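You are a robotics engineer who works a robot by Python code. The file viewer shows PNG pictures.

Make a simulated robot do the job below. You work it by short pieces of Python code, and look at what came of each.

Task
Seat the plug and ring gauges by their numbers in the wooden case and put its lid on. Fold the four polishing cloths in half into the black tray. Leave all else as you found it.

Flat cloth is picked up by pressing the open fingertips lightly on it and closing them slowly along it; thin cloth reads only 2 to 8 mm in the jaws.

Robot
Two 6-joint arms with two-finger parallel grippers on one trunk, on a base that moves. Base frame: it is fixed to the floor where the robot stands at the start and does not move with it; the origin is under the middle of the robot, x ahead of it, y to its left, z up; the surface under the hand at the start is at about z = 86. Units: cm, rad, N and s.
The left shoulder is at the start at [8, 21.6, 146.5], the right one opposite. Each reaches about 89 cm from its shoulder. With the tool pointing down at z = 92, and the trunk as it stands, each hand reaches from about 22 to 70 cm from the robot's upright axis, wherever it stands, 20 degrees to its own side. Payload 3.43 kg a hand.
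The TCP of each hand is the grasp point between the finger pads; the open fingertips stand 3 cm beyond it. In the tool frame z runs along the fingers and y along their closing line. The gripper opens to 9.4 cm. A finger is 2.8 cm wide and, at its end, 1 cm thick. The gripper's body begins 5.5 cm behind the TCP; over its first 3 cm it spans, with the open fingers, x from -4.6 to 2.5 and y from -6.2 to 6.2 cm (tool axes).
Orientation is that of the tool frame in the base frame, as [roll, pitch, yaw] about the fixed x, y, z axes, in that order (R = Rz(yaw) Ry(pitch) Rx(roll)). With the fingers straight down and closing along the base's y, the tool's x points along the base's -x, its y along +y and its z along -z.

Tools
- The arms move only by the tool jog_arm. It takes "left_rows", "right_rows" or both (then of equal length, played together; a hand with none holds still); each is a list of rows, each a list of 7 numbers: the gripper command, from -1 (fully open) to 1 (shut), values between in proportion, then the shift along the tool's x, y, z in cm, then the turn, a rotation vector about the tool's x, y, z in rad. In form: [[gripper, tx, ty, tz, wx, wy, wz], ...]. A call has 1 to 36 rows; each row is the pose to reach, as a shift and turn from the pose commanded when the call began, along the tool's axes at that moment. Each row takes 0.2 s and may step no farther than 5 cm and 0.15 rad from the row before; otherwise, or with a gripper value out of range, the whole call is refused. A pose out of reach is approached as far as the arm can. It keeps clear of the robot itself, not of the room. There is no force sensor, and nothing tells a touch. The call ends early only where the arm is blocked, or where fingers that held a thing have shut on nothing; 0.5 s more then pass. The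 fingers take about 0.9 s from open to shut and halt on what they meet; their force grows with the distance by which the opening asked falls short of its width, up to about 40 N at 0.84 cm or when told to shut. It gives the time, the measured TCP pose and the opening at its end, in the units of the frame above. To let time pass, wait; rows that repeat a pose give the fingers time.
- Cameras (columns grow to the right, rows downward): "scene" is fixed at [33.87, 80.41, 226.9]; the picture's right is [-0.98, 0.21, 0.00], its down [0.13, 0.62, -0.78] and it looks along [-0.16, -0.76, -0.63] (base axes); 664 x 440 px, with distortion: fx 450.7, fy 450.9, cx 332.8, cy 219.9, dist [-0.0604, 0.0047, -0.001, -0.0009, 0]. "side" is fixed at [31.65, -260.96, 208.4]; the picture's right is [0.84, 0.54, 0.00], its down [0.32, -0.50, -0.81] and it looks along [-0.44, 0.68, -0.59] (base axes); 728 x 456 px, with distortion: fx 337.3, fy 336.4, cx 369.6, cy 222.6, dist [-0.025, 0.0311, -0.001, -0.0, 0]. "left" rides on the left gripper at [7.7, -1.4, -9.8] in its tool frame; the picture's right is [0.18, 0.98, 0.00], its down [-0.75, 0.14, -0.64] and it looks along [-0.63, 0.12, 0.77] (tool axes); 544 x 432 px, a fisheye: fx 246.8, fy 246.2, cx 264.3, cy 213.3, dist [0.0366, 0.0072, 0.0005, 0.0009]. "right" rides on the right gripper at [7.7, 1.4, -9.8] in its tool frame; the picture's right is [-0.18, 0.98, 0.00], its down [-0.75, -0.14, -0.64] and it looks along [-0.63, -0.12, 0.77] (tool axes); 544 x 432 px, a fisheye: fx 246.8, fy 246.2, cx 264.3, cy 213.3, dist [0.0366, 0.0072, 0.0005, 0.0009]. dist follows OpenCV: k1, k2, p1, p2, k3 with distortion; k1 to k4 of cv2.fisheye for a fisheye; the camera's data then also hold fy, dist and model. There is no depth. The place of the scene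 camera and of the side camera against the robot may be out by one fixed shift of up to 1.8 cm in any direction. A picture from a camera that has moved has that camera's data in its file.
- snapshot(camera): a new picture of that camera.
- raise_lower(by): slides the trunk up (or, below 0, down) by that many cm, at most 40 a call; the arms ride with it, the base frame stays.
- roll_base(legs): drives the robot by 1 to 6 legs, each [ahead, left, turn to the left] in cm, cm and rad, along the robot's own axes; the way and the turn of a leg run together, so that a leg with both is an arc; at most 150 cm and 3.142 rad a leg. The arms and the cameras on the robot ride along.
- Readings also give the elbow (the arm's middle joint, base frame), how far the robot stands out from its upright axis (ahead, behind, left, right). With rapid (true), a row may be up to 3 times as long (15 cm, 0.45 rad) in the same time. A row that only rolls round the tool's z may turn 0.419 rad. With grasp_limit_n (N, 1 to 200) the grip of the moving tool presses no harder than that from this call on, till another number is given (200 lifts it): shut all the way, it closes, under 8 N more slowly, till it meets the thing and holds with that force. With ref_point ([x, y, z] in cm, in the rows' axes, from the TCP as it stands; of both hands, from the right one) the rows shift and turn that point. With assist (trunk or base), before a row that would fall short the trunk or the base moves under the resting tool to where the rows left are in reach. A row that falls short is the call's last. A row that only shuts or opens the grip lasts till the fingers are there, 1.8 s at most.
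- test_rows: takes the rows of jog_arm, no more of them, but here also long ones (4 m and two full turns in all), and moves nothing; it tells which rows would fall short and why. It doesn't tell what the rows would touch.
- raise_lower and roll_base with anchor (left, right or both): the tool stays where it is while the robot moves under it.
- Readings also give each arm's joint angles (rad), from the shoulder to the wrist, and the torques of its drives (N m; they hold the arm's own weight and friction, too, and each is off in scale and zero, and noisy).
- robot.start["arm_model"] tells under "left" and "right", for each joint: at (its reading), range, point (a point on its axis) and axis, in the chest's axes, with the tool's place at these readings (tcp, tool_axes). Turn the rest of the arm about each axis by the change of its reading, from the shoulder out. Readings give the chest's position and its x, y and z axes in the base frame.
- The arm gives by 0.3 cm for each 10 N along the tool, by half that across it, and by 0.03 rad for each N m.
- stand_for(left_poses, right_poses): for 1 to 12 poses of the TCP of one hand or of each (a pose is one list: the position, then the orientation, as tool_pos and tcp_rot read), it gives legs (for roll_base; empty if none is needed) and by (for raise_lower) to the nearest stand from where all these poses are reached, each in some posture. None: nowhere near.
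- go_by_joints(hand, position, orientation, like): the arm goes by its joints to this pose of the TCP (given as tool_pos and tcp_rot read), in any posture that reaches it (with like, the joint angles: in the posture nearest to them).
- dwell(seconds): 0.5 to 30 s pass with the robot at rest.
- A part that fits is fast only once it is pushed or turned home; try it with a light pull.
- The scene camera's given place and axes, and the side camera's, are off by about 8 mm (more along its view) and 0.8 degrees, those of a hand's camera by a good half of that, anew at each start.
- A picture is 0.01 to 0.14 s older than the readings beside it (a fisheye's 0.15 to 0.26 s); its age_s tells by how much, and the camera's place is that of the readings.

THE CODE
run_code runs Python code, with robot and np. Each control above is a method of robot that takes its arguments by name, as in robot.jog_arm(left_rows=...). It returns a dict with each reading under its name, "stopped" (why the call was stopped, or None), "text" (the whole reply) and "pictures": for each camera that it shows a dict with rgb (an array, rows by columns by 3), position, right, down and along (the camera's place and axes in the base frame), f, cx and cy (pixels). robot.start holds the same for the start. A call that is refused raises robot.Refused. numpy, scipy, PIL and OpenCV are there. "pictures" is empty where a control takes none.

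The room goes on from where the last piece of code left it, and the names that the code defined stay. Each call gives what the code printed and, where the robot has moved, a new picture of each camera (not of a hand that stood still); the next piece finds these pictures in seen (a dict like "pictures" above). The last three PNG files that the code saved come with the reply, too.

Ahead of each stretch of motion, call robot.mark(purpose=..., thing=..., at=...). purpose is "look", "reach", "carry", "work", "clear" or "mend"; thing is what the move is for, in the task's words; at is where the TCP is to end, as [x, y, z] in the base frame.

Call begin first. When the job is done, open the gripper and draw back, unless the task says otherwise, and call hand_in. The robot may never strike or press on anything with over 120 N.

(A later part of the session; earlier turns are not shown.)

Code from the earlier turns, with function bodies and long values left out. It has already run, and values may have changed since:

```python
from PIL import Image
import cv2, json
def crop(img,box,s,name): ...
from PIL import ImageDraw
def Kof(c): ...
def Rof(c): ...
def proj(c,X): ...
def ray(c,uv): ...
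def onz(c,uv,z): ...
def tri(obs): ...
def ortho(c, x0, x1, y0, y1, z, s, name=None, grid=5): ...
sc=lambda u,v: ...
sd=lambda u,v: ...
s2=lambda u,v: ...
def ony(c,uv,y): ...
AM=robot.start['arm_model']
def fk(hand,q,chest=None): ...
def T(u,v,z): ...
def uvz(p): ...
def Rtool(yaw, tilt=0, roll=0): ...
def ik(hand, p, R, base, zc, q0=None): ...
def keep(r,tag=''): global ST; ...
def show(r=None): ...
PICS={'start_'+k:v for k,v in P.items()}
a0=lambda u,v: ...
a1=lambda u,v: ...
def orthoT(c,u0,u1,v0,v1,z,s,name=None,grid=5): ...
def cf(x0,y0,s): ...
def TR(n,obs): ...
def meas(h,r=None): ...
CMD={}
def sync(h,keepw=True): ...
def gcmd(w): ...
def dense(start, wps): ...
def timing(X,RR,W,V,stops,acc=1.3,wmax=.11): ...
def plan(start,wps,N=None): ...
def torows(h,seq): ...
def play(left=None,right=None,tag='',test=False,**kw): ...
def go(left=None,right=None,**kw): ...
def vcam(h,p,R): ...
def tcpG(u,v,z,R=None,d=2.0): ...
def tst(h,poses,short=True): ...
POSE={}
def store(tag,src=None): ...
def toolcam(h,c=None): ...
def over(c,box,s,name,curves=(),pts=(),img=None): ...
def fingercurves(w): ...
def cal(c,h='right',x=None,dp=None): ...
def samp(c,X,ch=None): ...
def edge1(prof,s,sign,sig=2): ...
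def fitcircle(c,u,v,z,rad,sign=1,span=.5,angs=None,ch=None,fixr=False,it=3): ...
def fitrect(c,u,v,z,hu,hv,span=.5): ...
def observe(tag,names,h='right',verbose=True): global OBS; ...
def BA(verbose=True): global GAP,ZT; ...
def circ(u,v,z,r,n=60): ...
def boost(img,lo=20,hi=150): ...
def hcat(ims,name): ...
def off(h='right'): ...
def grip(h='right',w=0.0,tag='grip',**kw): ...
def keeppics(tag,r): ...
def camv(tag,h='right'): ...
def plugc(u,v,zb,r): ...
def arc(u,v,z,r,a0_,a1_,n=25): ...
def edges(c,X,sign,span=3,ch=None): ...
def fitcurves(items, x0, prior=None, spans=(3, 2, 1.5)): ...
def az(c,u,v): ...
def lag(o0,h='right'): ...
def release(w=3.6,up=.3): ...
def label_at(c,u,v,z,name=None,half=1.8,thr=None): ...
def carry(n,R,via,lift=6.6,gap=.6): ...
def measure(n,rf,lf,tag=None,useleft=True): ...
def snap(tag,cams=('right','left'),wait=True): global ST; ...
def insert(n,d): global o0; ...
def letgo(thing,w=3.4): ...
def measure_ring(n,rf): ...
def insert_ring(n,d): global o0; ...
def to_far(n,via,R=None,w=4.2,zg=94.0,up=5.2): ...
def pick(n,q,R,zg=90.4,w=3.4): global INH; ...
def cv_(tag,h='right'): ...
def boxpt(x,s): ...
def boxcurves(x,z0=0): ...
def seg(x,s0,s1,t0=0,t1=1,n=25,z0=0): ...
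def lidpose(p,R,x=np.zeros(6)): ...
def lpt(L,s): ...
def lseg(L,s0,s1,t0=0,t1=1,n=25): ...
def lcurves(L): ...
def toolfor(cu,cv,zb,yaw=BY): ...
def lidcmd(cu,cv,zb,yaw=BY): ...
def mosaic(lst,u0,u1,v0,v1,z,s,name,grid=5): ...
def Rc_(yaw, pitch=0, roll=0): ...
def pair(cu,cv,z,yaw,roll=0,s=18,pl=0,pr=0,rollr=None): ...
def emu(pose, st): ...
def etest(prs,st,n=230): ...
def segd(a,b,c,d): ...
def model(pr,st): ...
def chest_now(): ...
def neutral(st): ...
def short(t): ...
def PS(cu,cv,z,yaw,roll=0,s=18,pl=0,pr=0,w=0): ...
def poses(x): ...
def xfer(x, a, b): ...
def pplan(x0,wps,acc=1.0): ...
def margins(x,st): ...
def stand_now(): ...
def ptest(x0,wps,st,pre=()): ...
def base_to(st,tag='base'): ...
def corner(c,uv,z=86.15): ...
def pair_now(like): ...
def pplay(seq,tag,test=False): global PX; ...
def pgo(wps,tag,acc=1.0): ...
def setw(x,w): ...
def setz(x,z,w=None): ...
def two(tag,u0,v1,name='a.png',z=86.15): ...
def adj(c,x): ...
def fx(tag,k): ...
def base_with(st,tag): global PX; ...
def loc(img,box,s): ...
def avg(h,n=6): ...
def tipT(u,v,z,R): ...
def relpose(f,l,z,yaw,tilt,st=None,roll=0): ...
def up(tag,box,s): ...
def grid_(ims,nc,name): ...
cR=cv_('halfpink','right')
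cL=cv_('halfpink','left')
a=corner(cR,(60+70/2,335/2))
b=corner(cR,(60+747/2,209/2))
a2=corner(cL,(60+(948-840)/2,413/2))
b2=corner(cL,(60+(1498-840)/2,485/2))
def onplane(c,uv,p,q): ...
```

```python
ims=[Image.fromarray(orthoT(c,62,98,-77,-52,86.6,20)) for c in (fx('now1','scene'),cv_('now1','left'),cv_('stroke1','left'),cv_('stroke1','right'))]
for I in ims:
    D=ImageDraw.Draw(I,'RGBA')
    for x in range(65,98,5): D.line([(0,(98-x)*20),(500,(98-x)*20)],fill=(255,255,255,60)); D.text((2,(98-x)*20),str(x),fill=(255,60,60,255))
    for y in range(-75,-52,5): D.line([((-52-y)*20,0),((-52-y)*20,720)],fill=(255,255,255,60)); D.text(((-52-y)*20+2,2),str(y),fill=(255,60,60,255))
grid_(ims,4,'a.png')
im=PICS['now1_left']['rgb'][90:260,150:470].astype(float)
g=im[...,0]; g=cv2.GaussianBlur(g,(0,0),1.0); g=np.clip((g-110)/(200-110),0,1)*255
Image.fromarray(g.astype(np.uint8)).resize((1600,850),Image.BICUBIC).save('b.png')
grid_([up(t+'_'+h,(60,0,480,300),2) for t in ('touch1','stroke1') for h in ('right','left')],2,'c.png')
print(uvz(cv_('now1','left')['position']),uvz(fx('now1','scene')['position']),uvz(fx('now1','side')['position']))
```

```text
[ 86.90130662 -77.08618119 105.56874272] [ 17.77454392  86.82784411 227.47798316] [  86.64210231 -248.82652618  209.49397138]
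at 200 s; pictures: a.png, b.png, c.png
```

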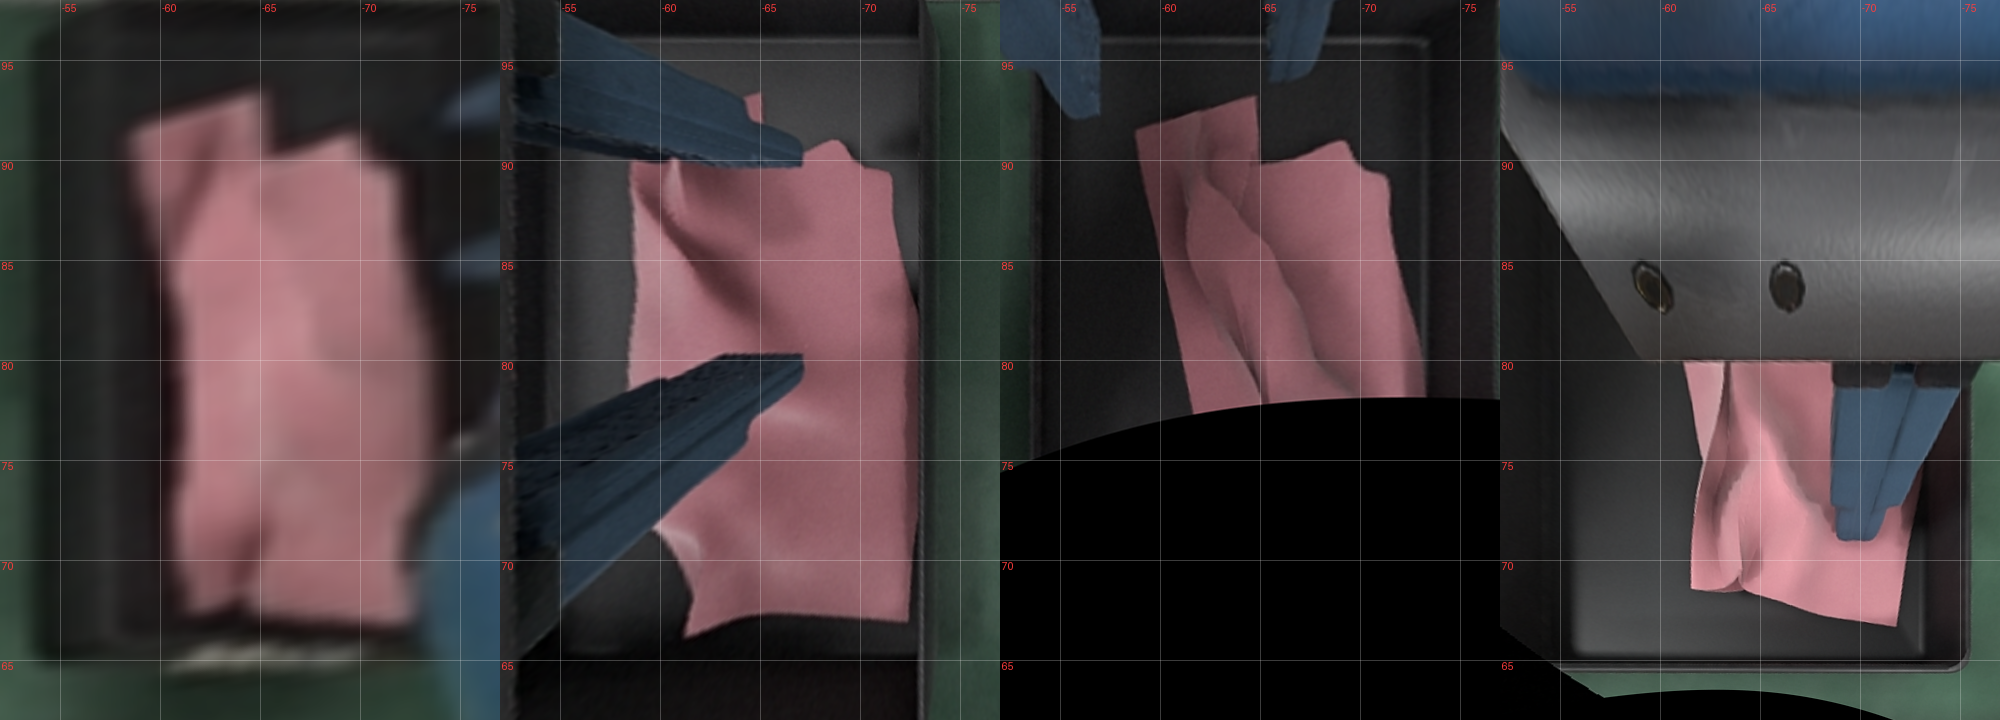

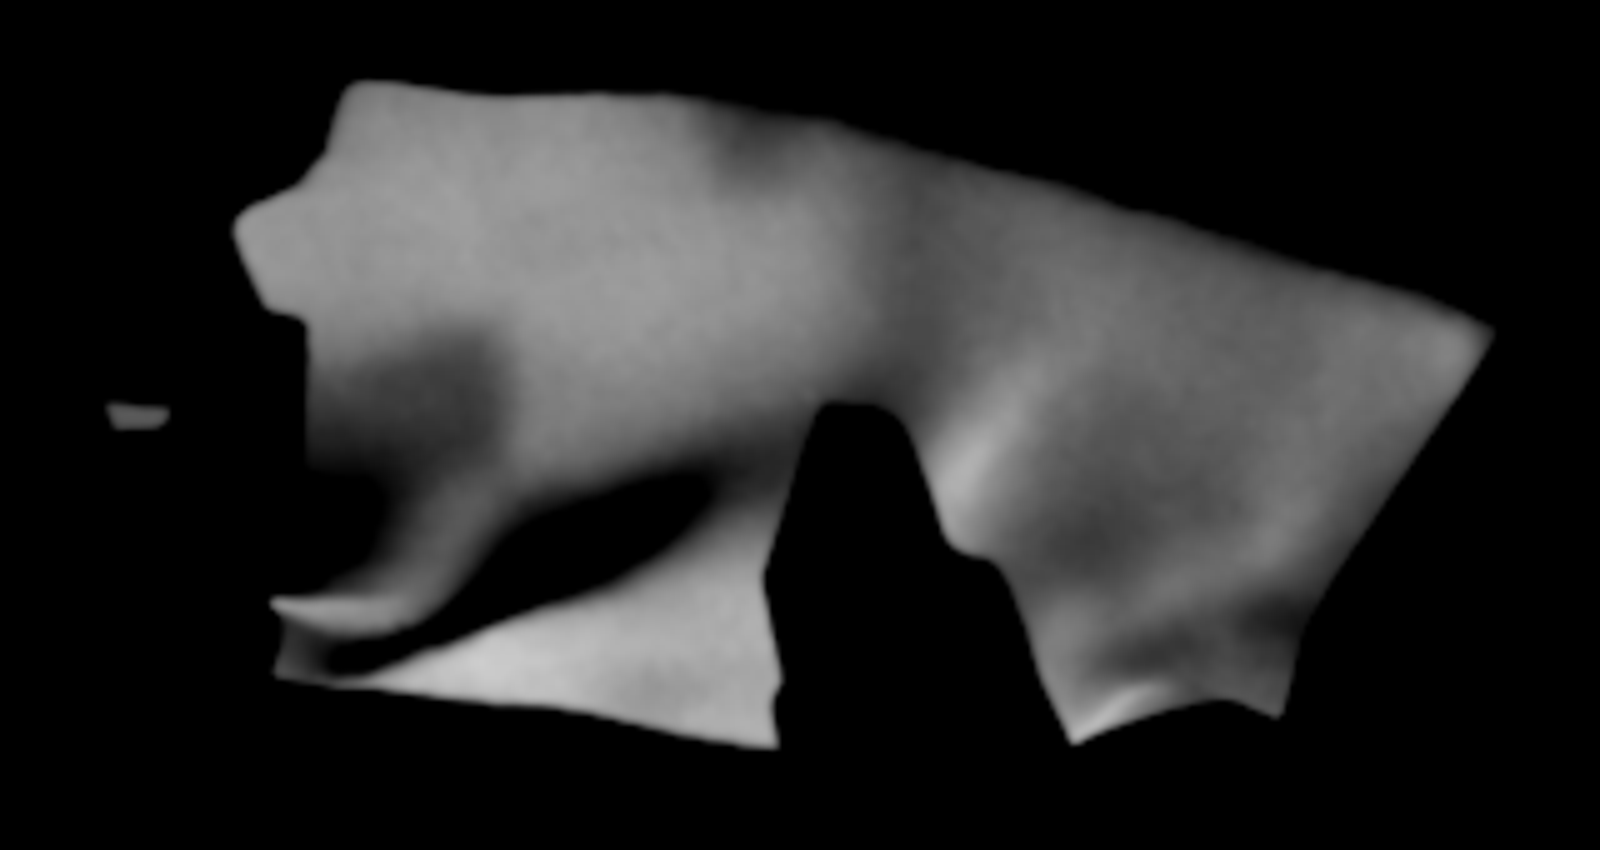

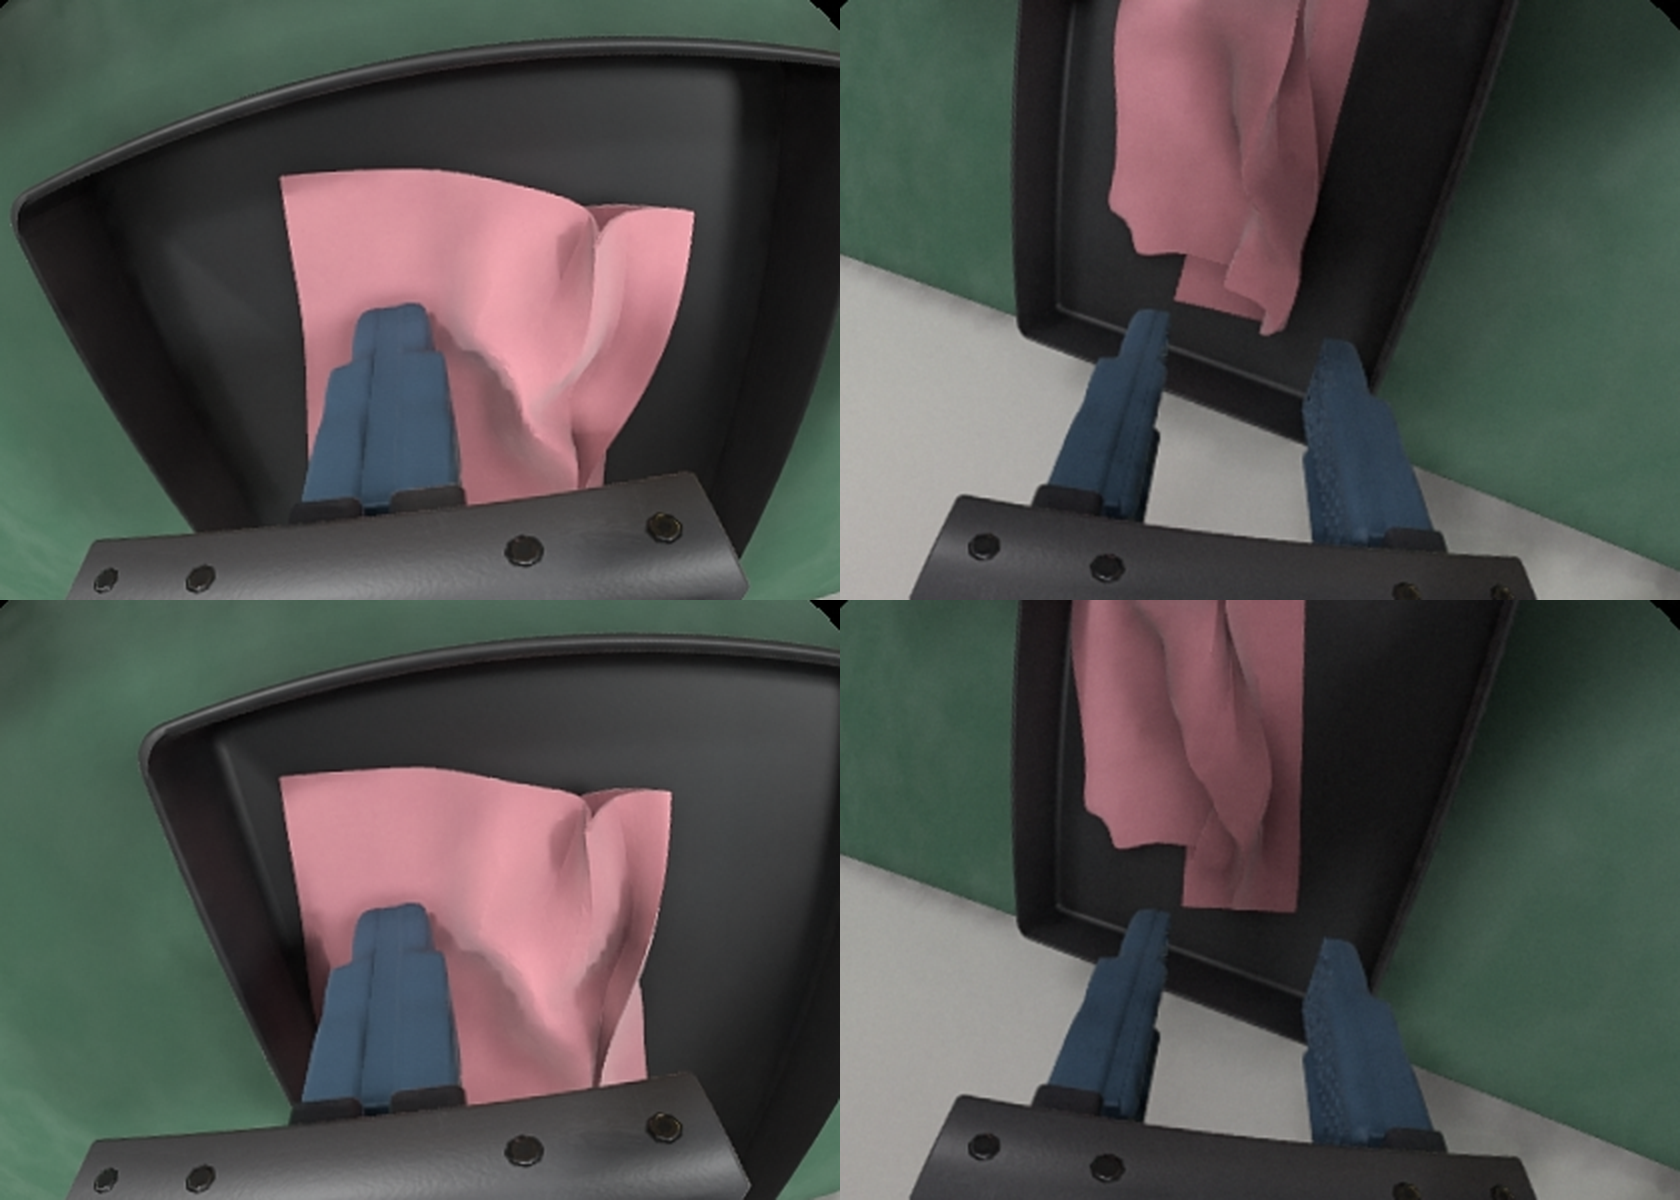

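```python
RY=CMD['left'][1].copy()
robot.mark(purpose='mend',thing='pink polishing cloth',at=list(map(float,T(85.3,-69.0,89.2))))
go(left=[dict(p=T(85.3,-69.0,90.2),R=RY,w=6.3,r=.5),dict(p=T(85.3,-69.0,89.2),R=RY,w=6.3,v=3)],tag='dC1')
print(ST['left_joint_torques'] if 'left_joint_torques' in ST else [k for k in ST.keys()])
```

```text
dC1 left at [ 85.31 -68.85  89.6 ] meas-cmd [0.01 0.15 0.4 ] rot [-0.003 -0.003 -0.   ] w 6.23 rows 4 t 201.1 zc 137.0
['stopped', 'text', 'time_s', 'left_tool_pos', 'left_tcp_rot', 'left_width', 'left_joint angles', 'left_joint torques', 'left_elbow', 'right_tool_pos', 'right_tcp_rot', 'right_width', 'right_joint angles', 'right_joint torques', 'right_elbow', "left joints allow a turn about the tool's z of", 'trunk travel left (down, up)', 'robot x, y, heading', 'stands out', 'chest position', 'chest axes', 'pictures']
at 201 s; pictures: scene, left, side
```

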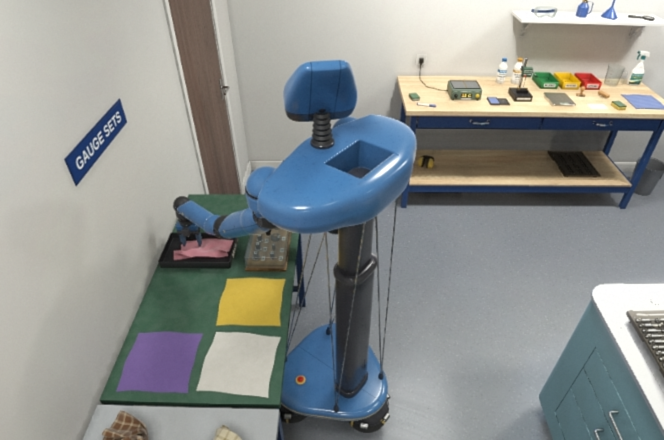

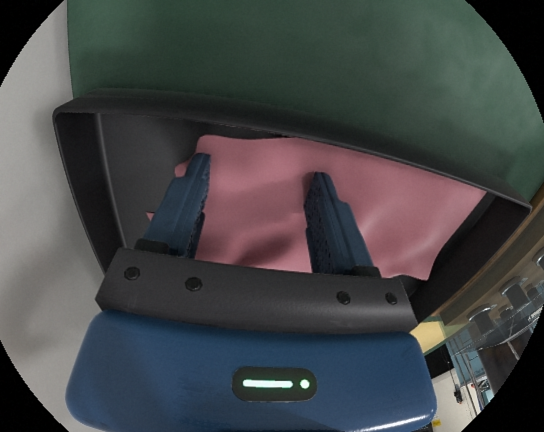

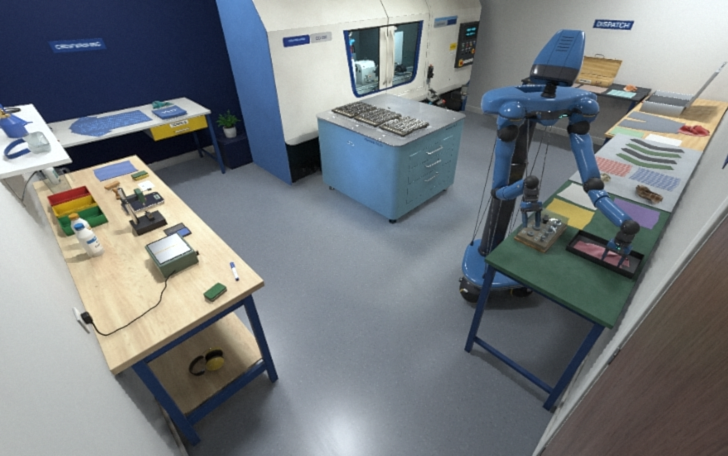

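```python
def squeeze(hands,w1,tag,step=.7,dz=0,hold=0):
    seq={}
    for h in hands:
        p,R,w0=CMD[h]; n=max(int(np.ceil(abs(w1-w0)/step)),1)
        seq[h]=[[p+np.array([0,0,dz*k/n+.012*(k%2)]),R,w0+(w1-w0)*k/n] for k in range(1,n+1)]
    return play(**seq,tag=tag)
squeeze(['left'],3.2,'sqC1')
snap('halfC1',('left',))
up('halfC1_left',(120,70,500,300),4).save('a.png'); print(ST['left_width'])
```

```text
sqC1 left at [ 85.38 -68.91  89.6 ] meas-cmd [0.08 0.09 0.39] rot [-0.007 -0.001  0.   ] w 3.08 rows 5 t 203.4 zc 136.98
3.08
at 204 s; pictures: scene, left, side, a.png
```

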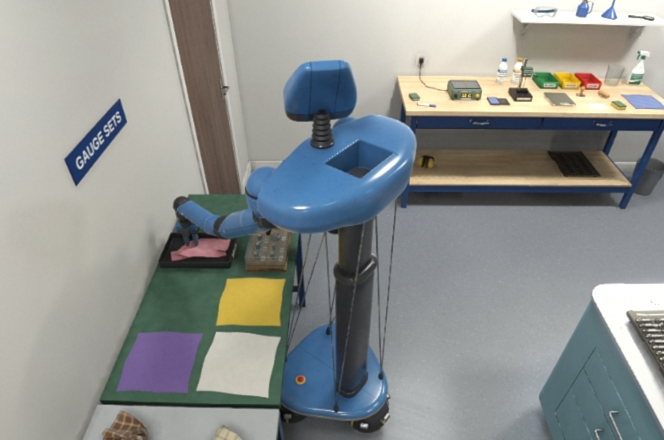

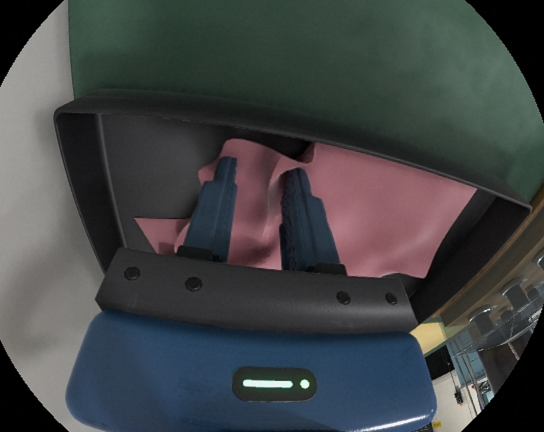

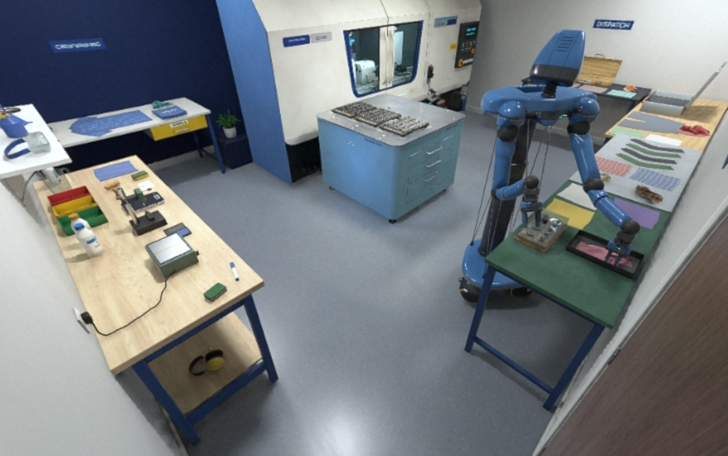

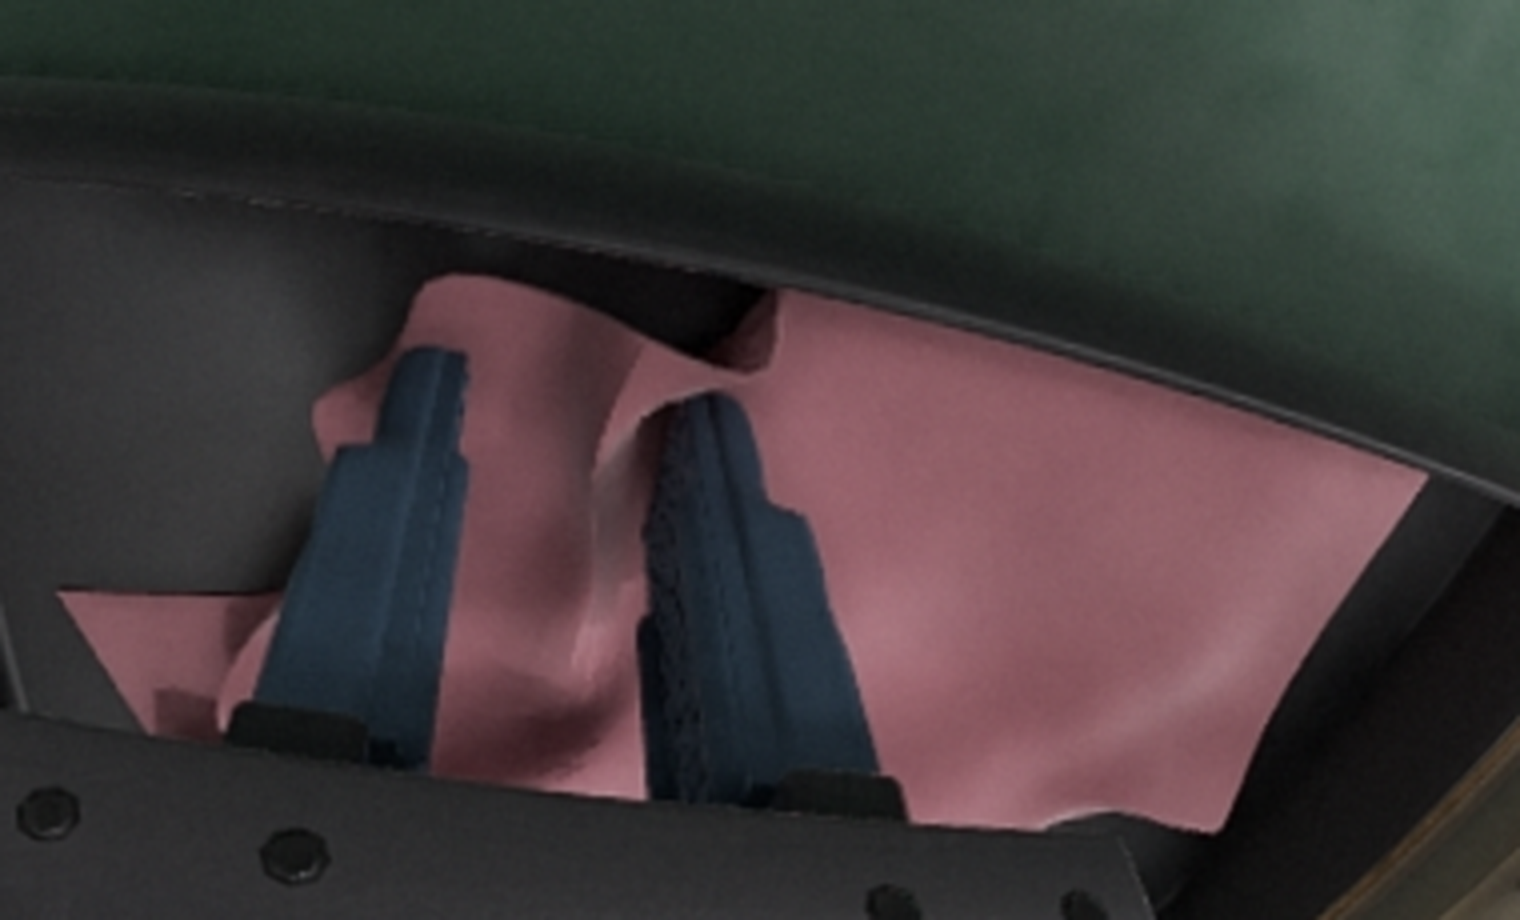

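```python
pL,RL=relpose(57,7,119,-0.15,.9)
pR,RR_=relpose(50,-17,105,0.75,1.0)
print(uvz(pL),uvz(pR))
wl=[dict(p=T(85,-68.5,99),R=RY,w=0,r=6),dict(p=pL,R=RL,w=0)]
wr=[dict(p=pR,R=RR_,w=4.0)]
c0=list(CMD['left']); CMD['left'][2]=0
print(go(left=wl,right=wr,test=True)['text']); CMD['left']=c0
```

```text
[ 68.07049953 -69.01320131 120.8648299 ] [ 47.13987783 -85.87172272 106.62090692]
every row is in reach
at 204 s; pictures: scene, side
```

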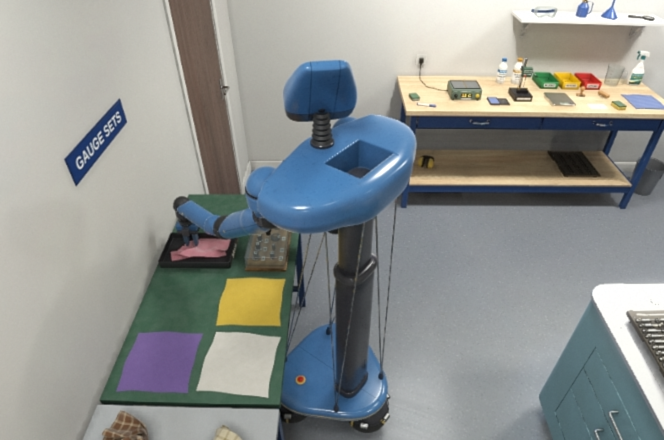

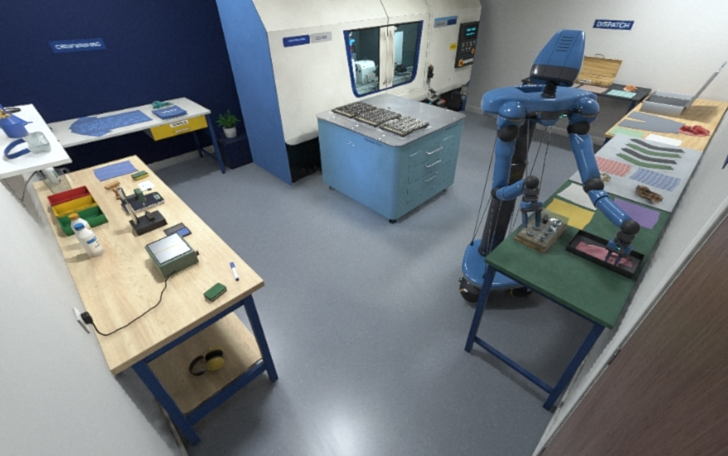

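```python
squeeze(['left'],0,'shutC1',step=1.1)
print('w',ST['left_width'])
if ST['left_width']>0.08:
    robot.mark(purpose='mend',thing='pink polishing cloth',at=list(map(float,pL)))
    go(left=wl,right=wr,tag='liftC1')
    print(ST['left_elbow'],ST['right_elbow'])
```

```text
shutC1 left at [ 85.34 -68.94  89.59] meas-cmd [0.04 0.06 0.37] rot [-0.004  0.001  0.   ] w 0.31 rows 3 t 210.1 zc 136.98
w 0.31
liftC1 left at [ 68.07 -68.84 120.86] meas-cmd [-0.    0.18 -0.  ] rot [ 0.001 -0.     0.003] w 0.31 rows 28 t 216.0 zc 136.98
liftC1 right at [ 47.13 -85.77 106.65] meas-cmd [-0.01  0.11  0.03] rot [ 0.003  0.003 -0.003] w 4.01 rows 28 t 216.0 zc 136.98
[38.4, -54.1, 105.3] [0.4, -67.0, 100.6]
at 216 s; pictures: scene, right, left, side
```

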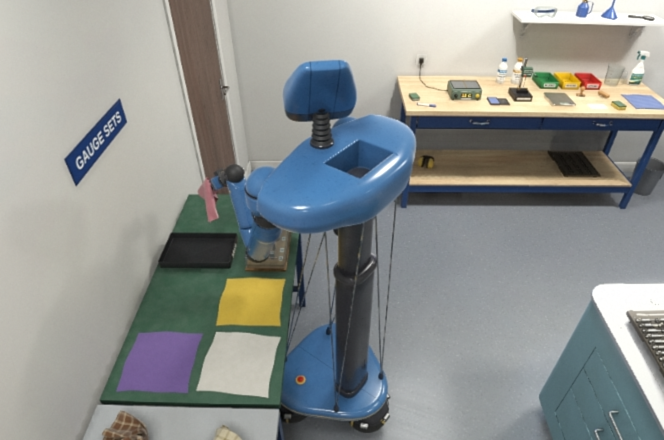

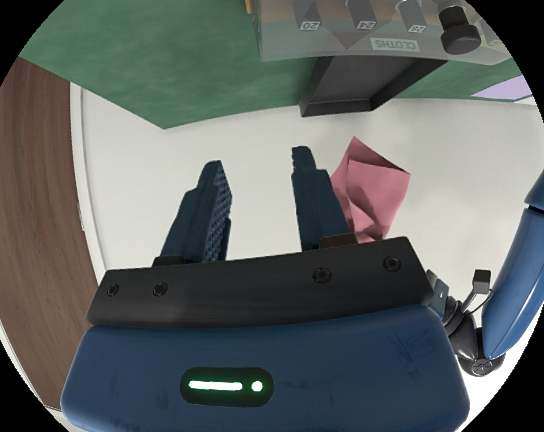

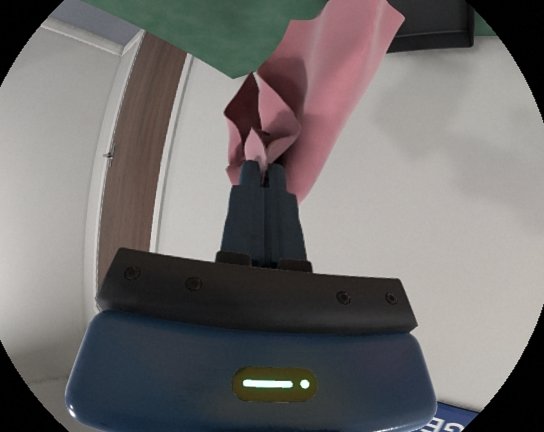

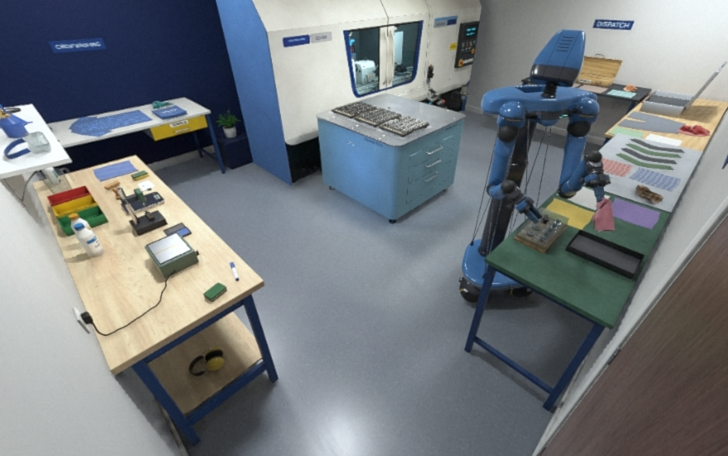

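```python
SP=(20,-34,0,137)
a=stand_now(); d=uvz(CMD['left'][0])[:2]-np.array(a[:2]); t=-a[2]; e=np.array(SP[:2])+np.array([[np.cos(t),-np.sin(t)],[np.sin(t),np.cos(t)]])@d
robot.mark(purpose='mend',thing='pink polishing cloth',at=list(map(float,T(e[0],e[1],120.86))))
base_to(SP,'toSP')
snap('hang1',('right','left','scene','side'))
show()
grid_([up('hang1_right',(200,60,544,330),3),up('hang1_left',(150,0,494,270),3)],2,'a.png')
pc=proj(fx('hang1','scene'),T(77,-27,106)[None])[0]; ps=proj(fx('hang1','side'),T(77,-27,106)[None])[0]; print(pc,ps)
grid_([up('hang1_scene',(int(pc[0])-45,int(pc[1])-45,int(pc[0])+45,int(pc[1])+45),9),up('hang1_side',(int(ps[0])-45,int(ps[1])-45,int(ps[0])+45,int(ps[1])+45),9)],2,'b.png')
```

```text
stand [ 19.985 -33.983   0.019 136.98 ] t 218.7 [58.0, 34.0, 34.0, 36.0]
t 219.3 base uv [ 19.96 -33.7 ] h -0.194 zc 136.98
  left [ 74.32 -25.4  120.88] [3.14  0.9   2.796] w 0.31
  right [ 68.3  -51.59 106.63] [ 3.135  0.997 -2.595] w 4.01
[176.10036491 281.52562328] [629.78934558 195.92803917]
at 220 s; pictures: scene, right, left, side, b.png
```

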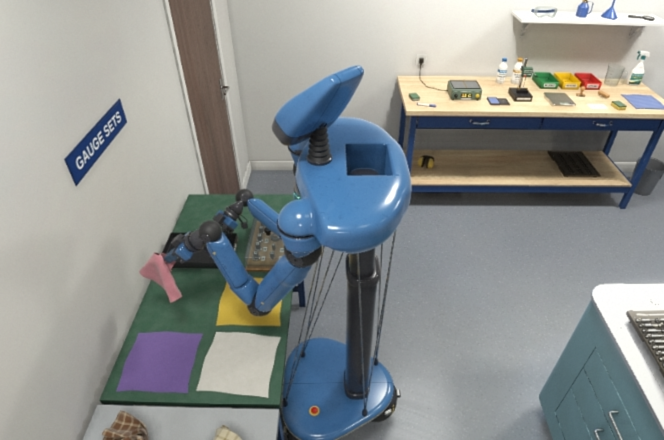

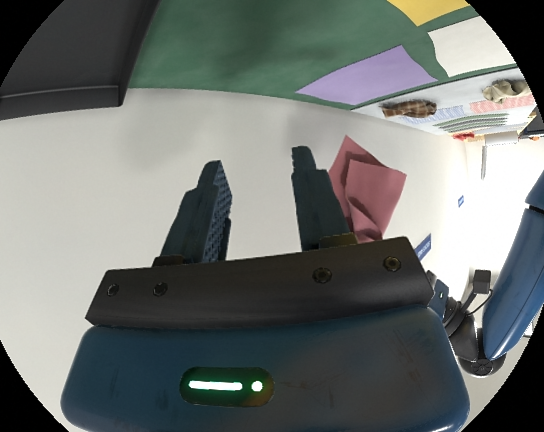

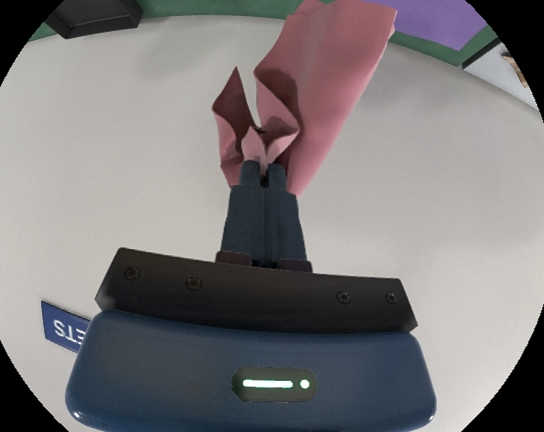

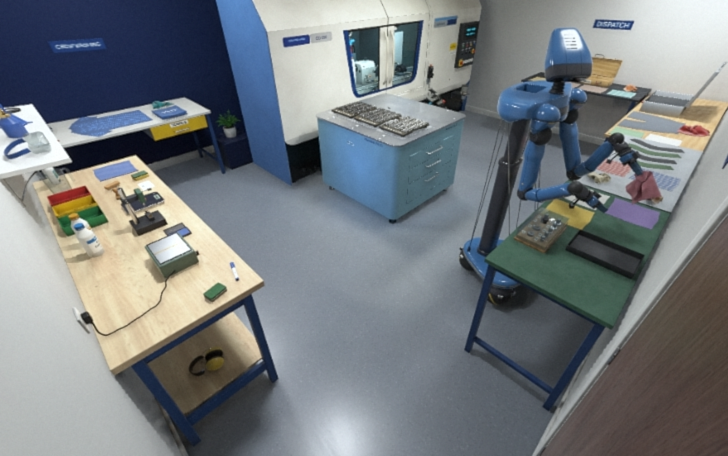

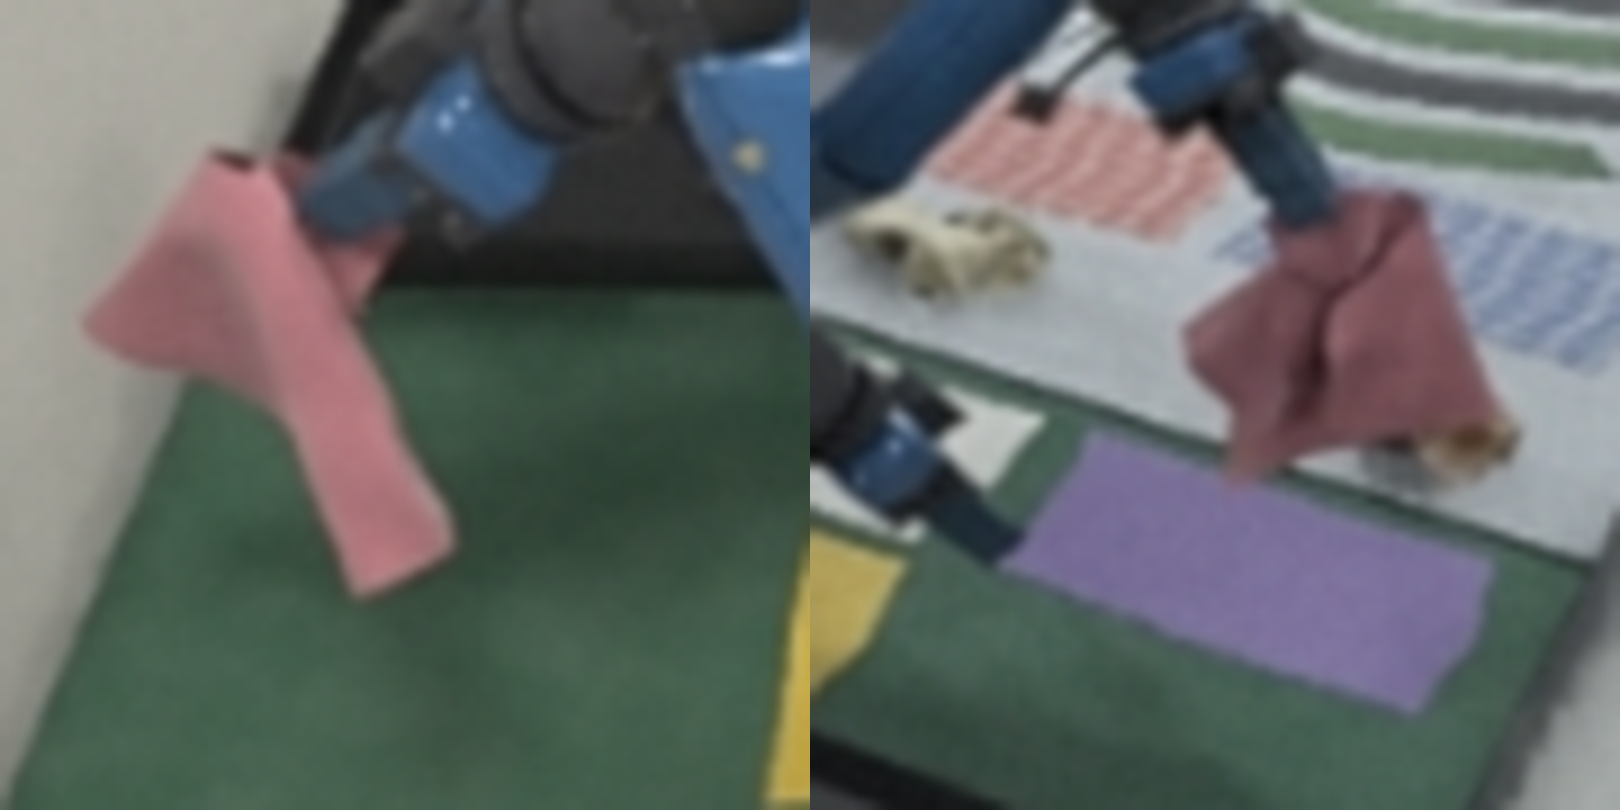

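```python
def rot180(tag,box,s): return up(tag,box,s).rotate(180)
grid_([rot180('hang1_right',(290,115,440,265),6),rot180('hang1_left',(185,0,410,225),4)],2,'h1.png')
grid_([up('hang1_right',(290,115,440,265),6),up('hang1_left',(185,0,410,225),4)],2,'h2.png')
print(uvz(cv_('hang1','right')['position']),uvz(cv_('hang1','left')['position']))
```

```text
[ 58.16582973 -58.91385931 105.68132747] [ 61.29389252 -25.03011089 120.6219694 ]
at 220 s; pictures: h1.png, h2.png
```

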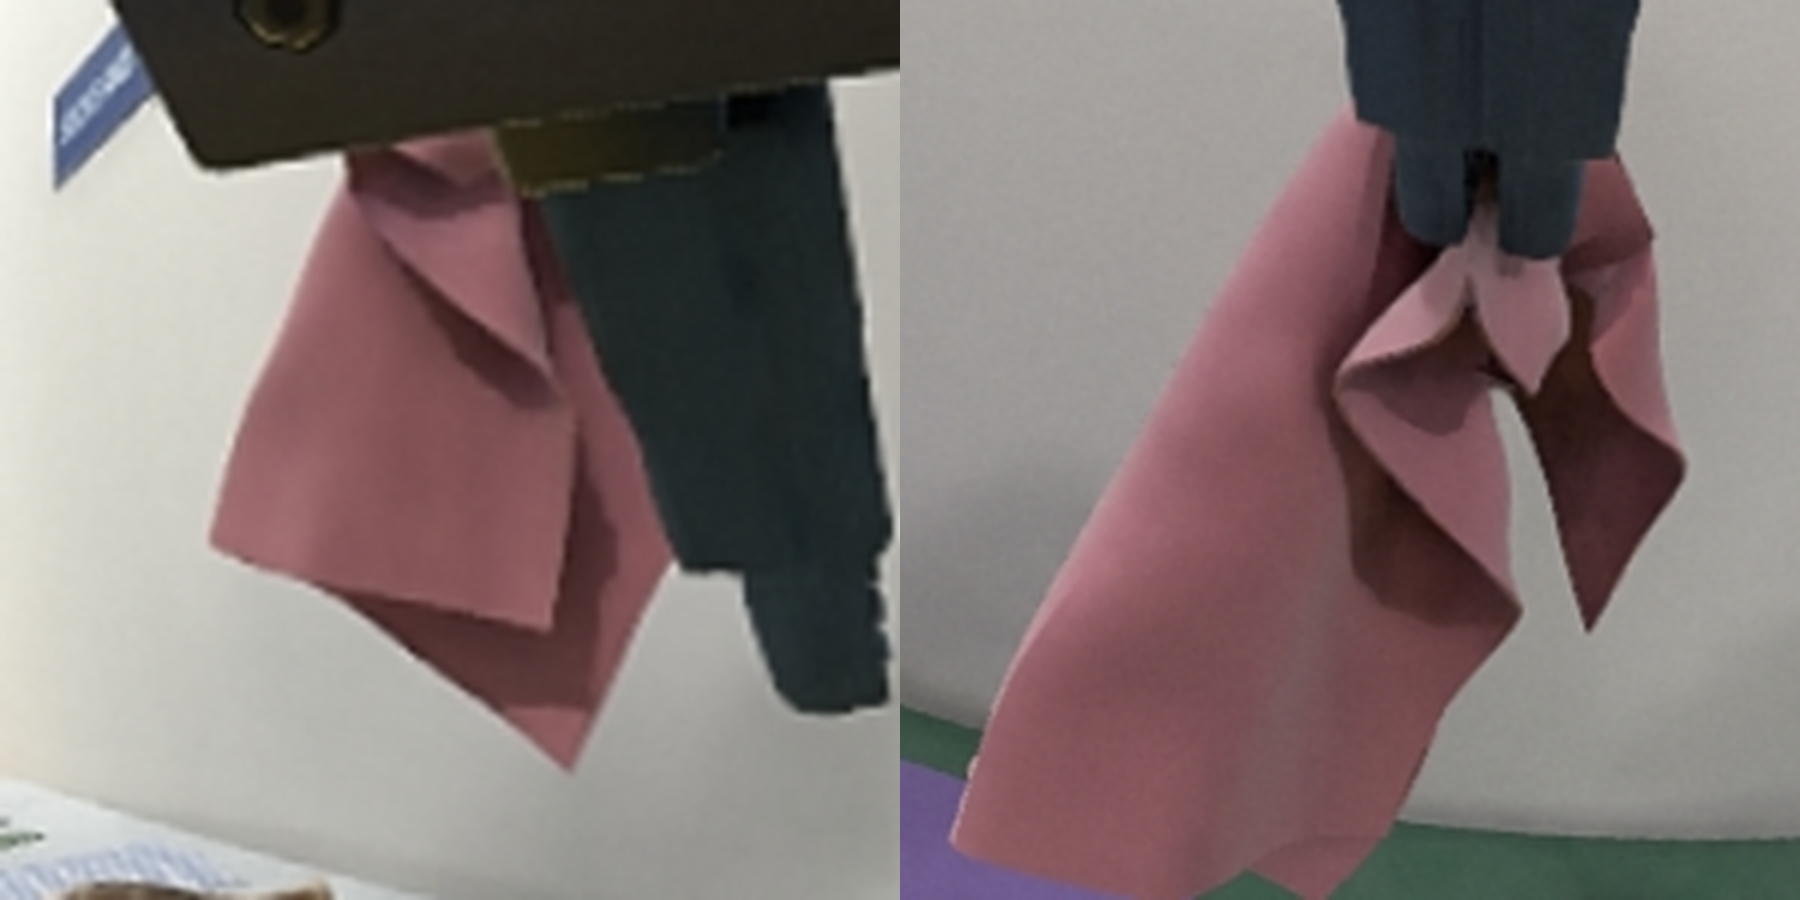

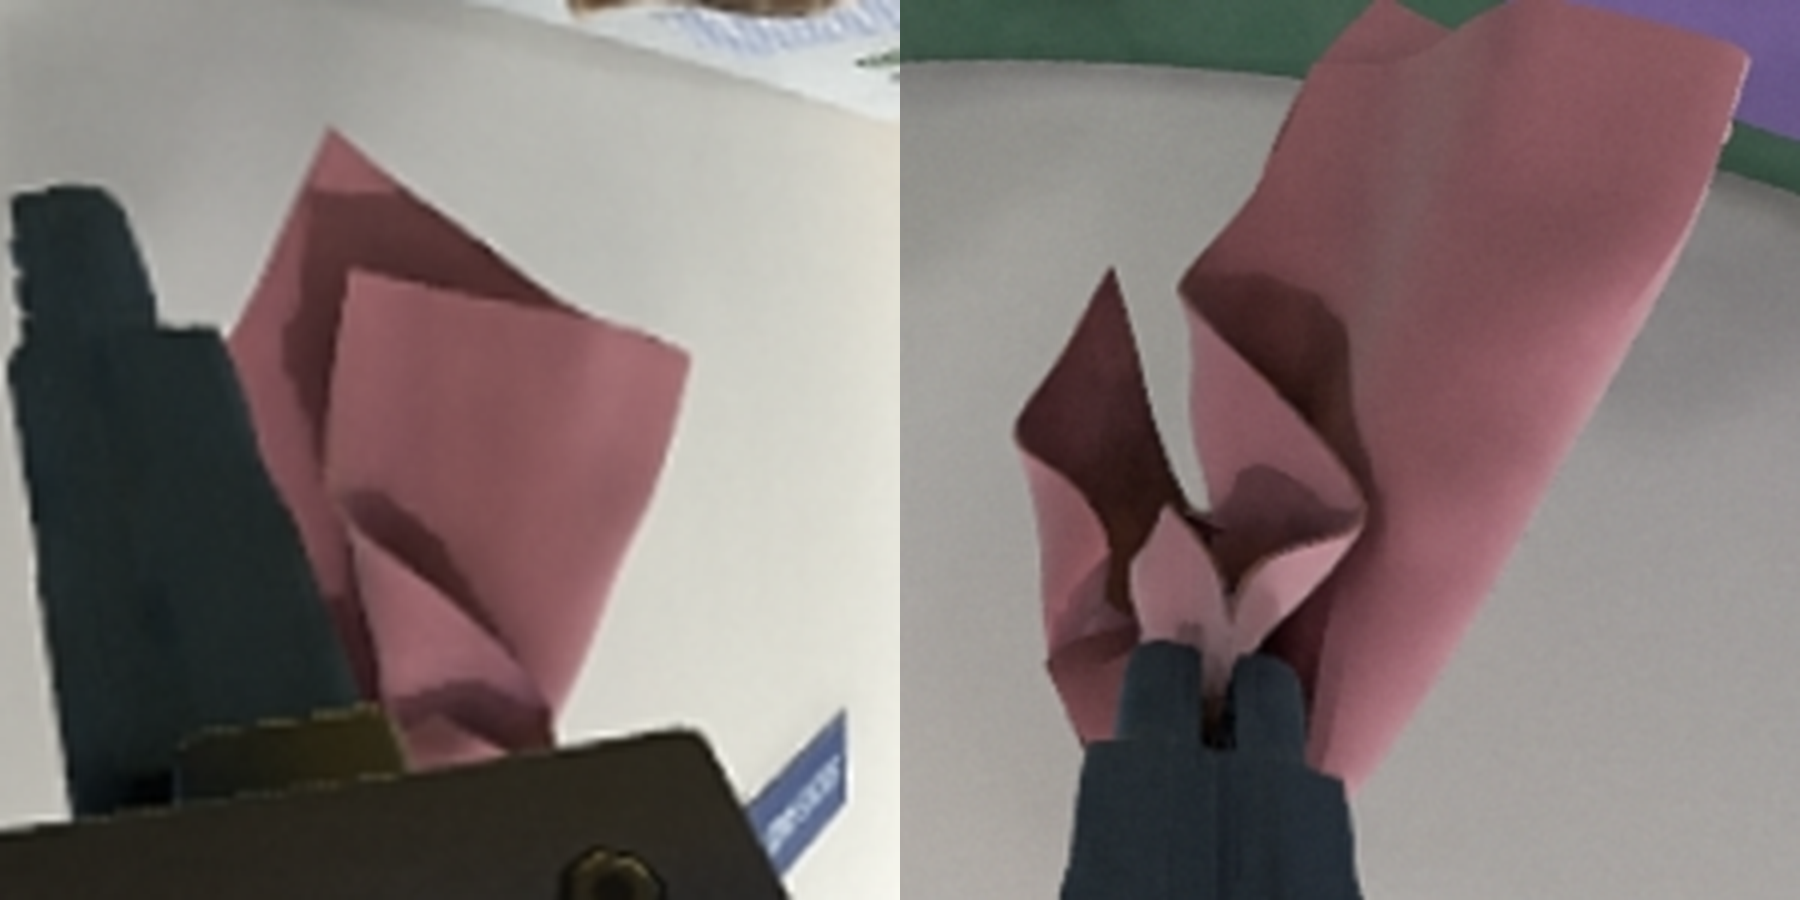

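```python
C={'r':cv_('hang1','right'),'l':cv_('hang1','left'),'sc':fx('hang1','scene'),'si':fx('hang1','side')}
P={'r':[(348.2,159.2),(344.7,135.8),(404.5,173.7)],'l':[(237.5,66.3),(396.5,14.5),(305.5,-1.5),(255.5,71.5),(213.5,107)],
   'sc':[(171.1,302.2),(181.1,296.1),(139.9,271.6),(170.5,270.8)],'si':[(625.2,186.7),(630.7,203.4),(660.7,196.2),(637.9,197.3)]}
import itertools
for a_,b_ in itertools.combinations(C,2):
    for i,p in enumerate(P[a_]):
        for j,q in enumerate(P[b_]):
            X,e=tri([(C[a_],p),(C[b_],q)]); U=uvz(X)
            if max(e)<.6 and 68<U[0]<96 and -40<U[1]<-10 and 90<U[2]<122: print(a_,i,b_,j,U.round(1),e)
print('tips',uvz(CMD['left'][0]+3*CMD['left'][1][:,2]))
```

```text
r 1 l 2 [ 79.9 -24.1  99.7] [0.04, 0.04]
r 2 l 1 [ 72.9 -18.5 107. ] [0.04, 0.04]
r 1 sc 0 [ 79.9 -23.3  99.2] [0.59, 0.59]
r 2 sc 1 [ 72.7 -19.  107. ] [0.04, 0.04]
r 0 si 3 [ 80.8 -22.1 103.9] [0.58, 0.58]
r 1 si 1 [ 79.3 -24.7 100.2] [0.49, 0.49]
r 2 si 0 [ 72.5 -19.4 107. ] [0.05, 0.05]
l 0 sc 3 [ 78.8 -28.9 109.7] [0.02, 0.02]
l 1 sc 1 [ 72.6 -18.7 107.4] [0.01, 0.01]
l 3 sc 3 [ 78.  -27.4 110.8] [0.27, 0.27]
l 0 si 3 [ 80.9 -29.5 108.1] [0.3, 0.3]
l 1 si 0 [ 72.6 -18.7 107. ] [0.29, 0.29]
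l 2 si 0 [ 72.4 -24.4 108.9] [0.49, 0.49]
l 2 si 1 [ 79.1 -24.2 100.6] [0.09, 0.09]
sc 0 si 1 [ 79.  -22.5  99.7] [0.04, 0.04]
sc 1 si 0 [ 72.6 -19.1 107. ] [0.17, 0.17]
sc 2 si 2 [ 89.2 -26.9 111.1] [0.02, 0.02]
sc 3 si 3 [ 80.2 -30.5 108.1] [0.57, 0.57]
tips [ 76.66786073 -25.74635521 119.00517246]
at 220 s; pictures: none, as the robot has not moved
```

```python
for h in ('left','right'):
    m=robot.start['arm_model'][h]
    print(h,[(np.round(j['range'],2)) for j in m['joints']] if 'joints' in m else m.keys())
    print(ST[h+'_joint angles'])
print(ST['trunk travel left (down, up)'])
X,e=tri([(C['r'],(348.2,159.2)),(C['l'],(287,18.2))]); print('A',uvz(X).round(1),e)
for nm,U in (('D',(79.3,-29.3,109)),('F',(89.2,-26.9,111.1)),('B',(79.7,-24,99.8))):
    print(nm,{k:proj(c,T(*U)[None])[0].round(1) for k,c in C.items()})
```

```text
left dict_keys(['at', 'range', 'point', 'axis', 'slides', 'tcp', 'tool_axes'])
[-0.365, 0.414, 0.0, 2.361, -0.178, -1.881, 0.08]
right dict_keys(['at', 'range', 'point', 'axis', 'slides', 'tcp', 'tool_axes'])
[0.309, -0.052, 0.0, 2.307, 0.82, -1.595, -0.738]
[-70.1, 13.9]
A [ 79.1 -25.6 103.7] [0.05, 0.05]
D {'r': array([338.4, 196.9]), 'l': array([234.7,  61.7]), 'sc': array([169.9, 271.3]), 'si': array([636. , 194.5])}
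F {'r': array([302.7, 209.2]), 'l': array([262.2, 126.2]), 'sc': array([140. , 271.6]), 'si': array([660.5, 196.3])}
B {'r': array([346.3, 136.2]), 'l': array([307.2,  -2.8]), 'sc': array([170.5, 298.8]), 'si': array([631.5, 204.7])}
at 220 s; pictures: none, as the robot has not moved
```

```python
im=PICS['hang1_right']['rgb'][180:245,320:390].astype(float); g=np.clip((im-np.array([70,40,45]))/np.array([110,80,80]),0,1)*255
I1=Image.fromarray(g.astype(np.uint8)).resize((840,780),Image.LANCZOS)
grid_([I1,up('hang1_left',(200,55,280,185),6)],2,'h1.png')
# the left camera's ray through the corner, drawn in the right picture
c=C['l']; r=ray(c,(237.5,66.3))
for s in np.arange(17,26,1.): 
    X=c['position']+r*s; print(s,uvz(X).round(1),proj(C['r'],X[None])[0].round(1),proj(C['sc'],X[None])[0].round(1))
print(AM['left']['range']); print(AM['right']['range'])
```

```text
17.0 [ 75.5 -28.2 111.8] [367.1 214.2] [177.5 268.2]
18.0 [ 76.3 -28.3 111.3] [361.  210.9] [175.7 268.8]
19.0 [ 77.2 -28.5 110.8] [355.  207.6] [173.9 269.5]
20.0 [ 78.  -28.7 110.2] [349.1 204.4] [172.1 270.1]
21.0 [ 78.8 -28.9 109.7] [343.2 201.3] [170.4 270.7]
22.0 [ 79.7 -29.1 109.2] [337.5 198.2] [168.6 271.3]
23.0 [ 80.5 -29.3 108.7] [331.8 195.2] [166.9 271.9]
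24.0 [ 81.3 -29.4 108.2] [326.2 192.3] [165.1 272.5]
25.0 [ 82.2 -29.6 107.7] [320.7 189.4] [163.4 273.1]
[[-1.8675, 1.8675], [-1.15192, 2.16421], [0.0, 0.0], [0.03491, 2.56563], [-2.86234, 2.86234], [-2.00713, 2.00713], [-3.00197, 3.00197]]
[[-1.8675, 1.8675], [-1.15192, 2.16421], [0.0, 0.0], [0.03491, 2.56563], [-2.86234, 2.86234], [-2.00713, 2.00713], [-3.00197, 3.00197]]
at 220 s; pictures: h1.png
```

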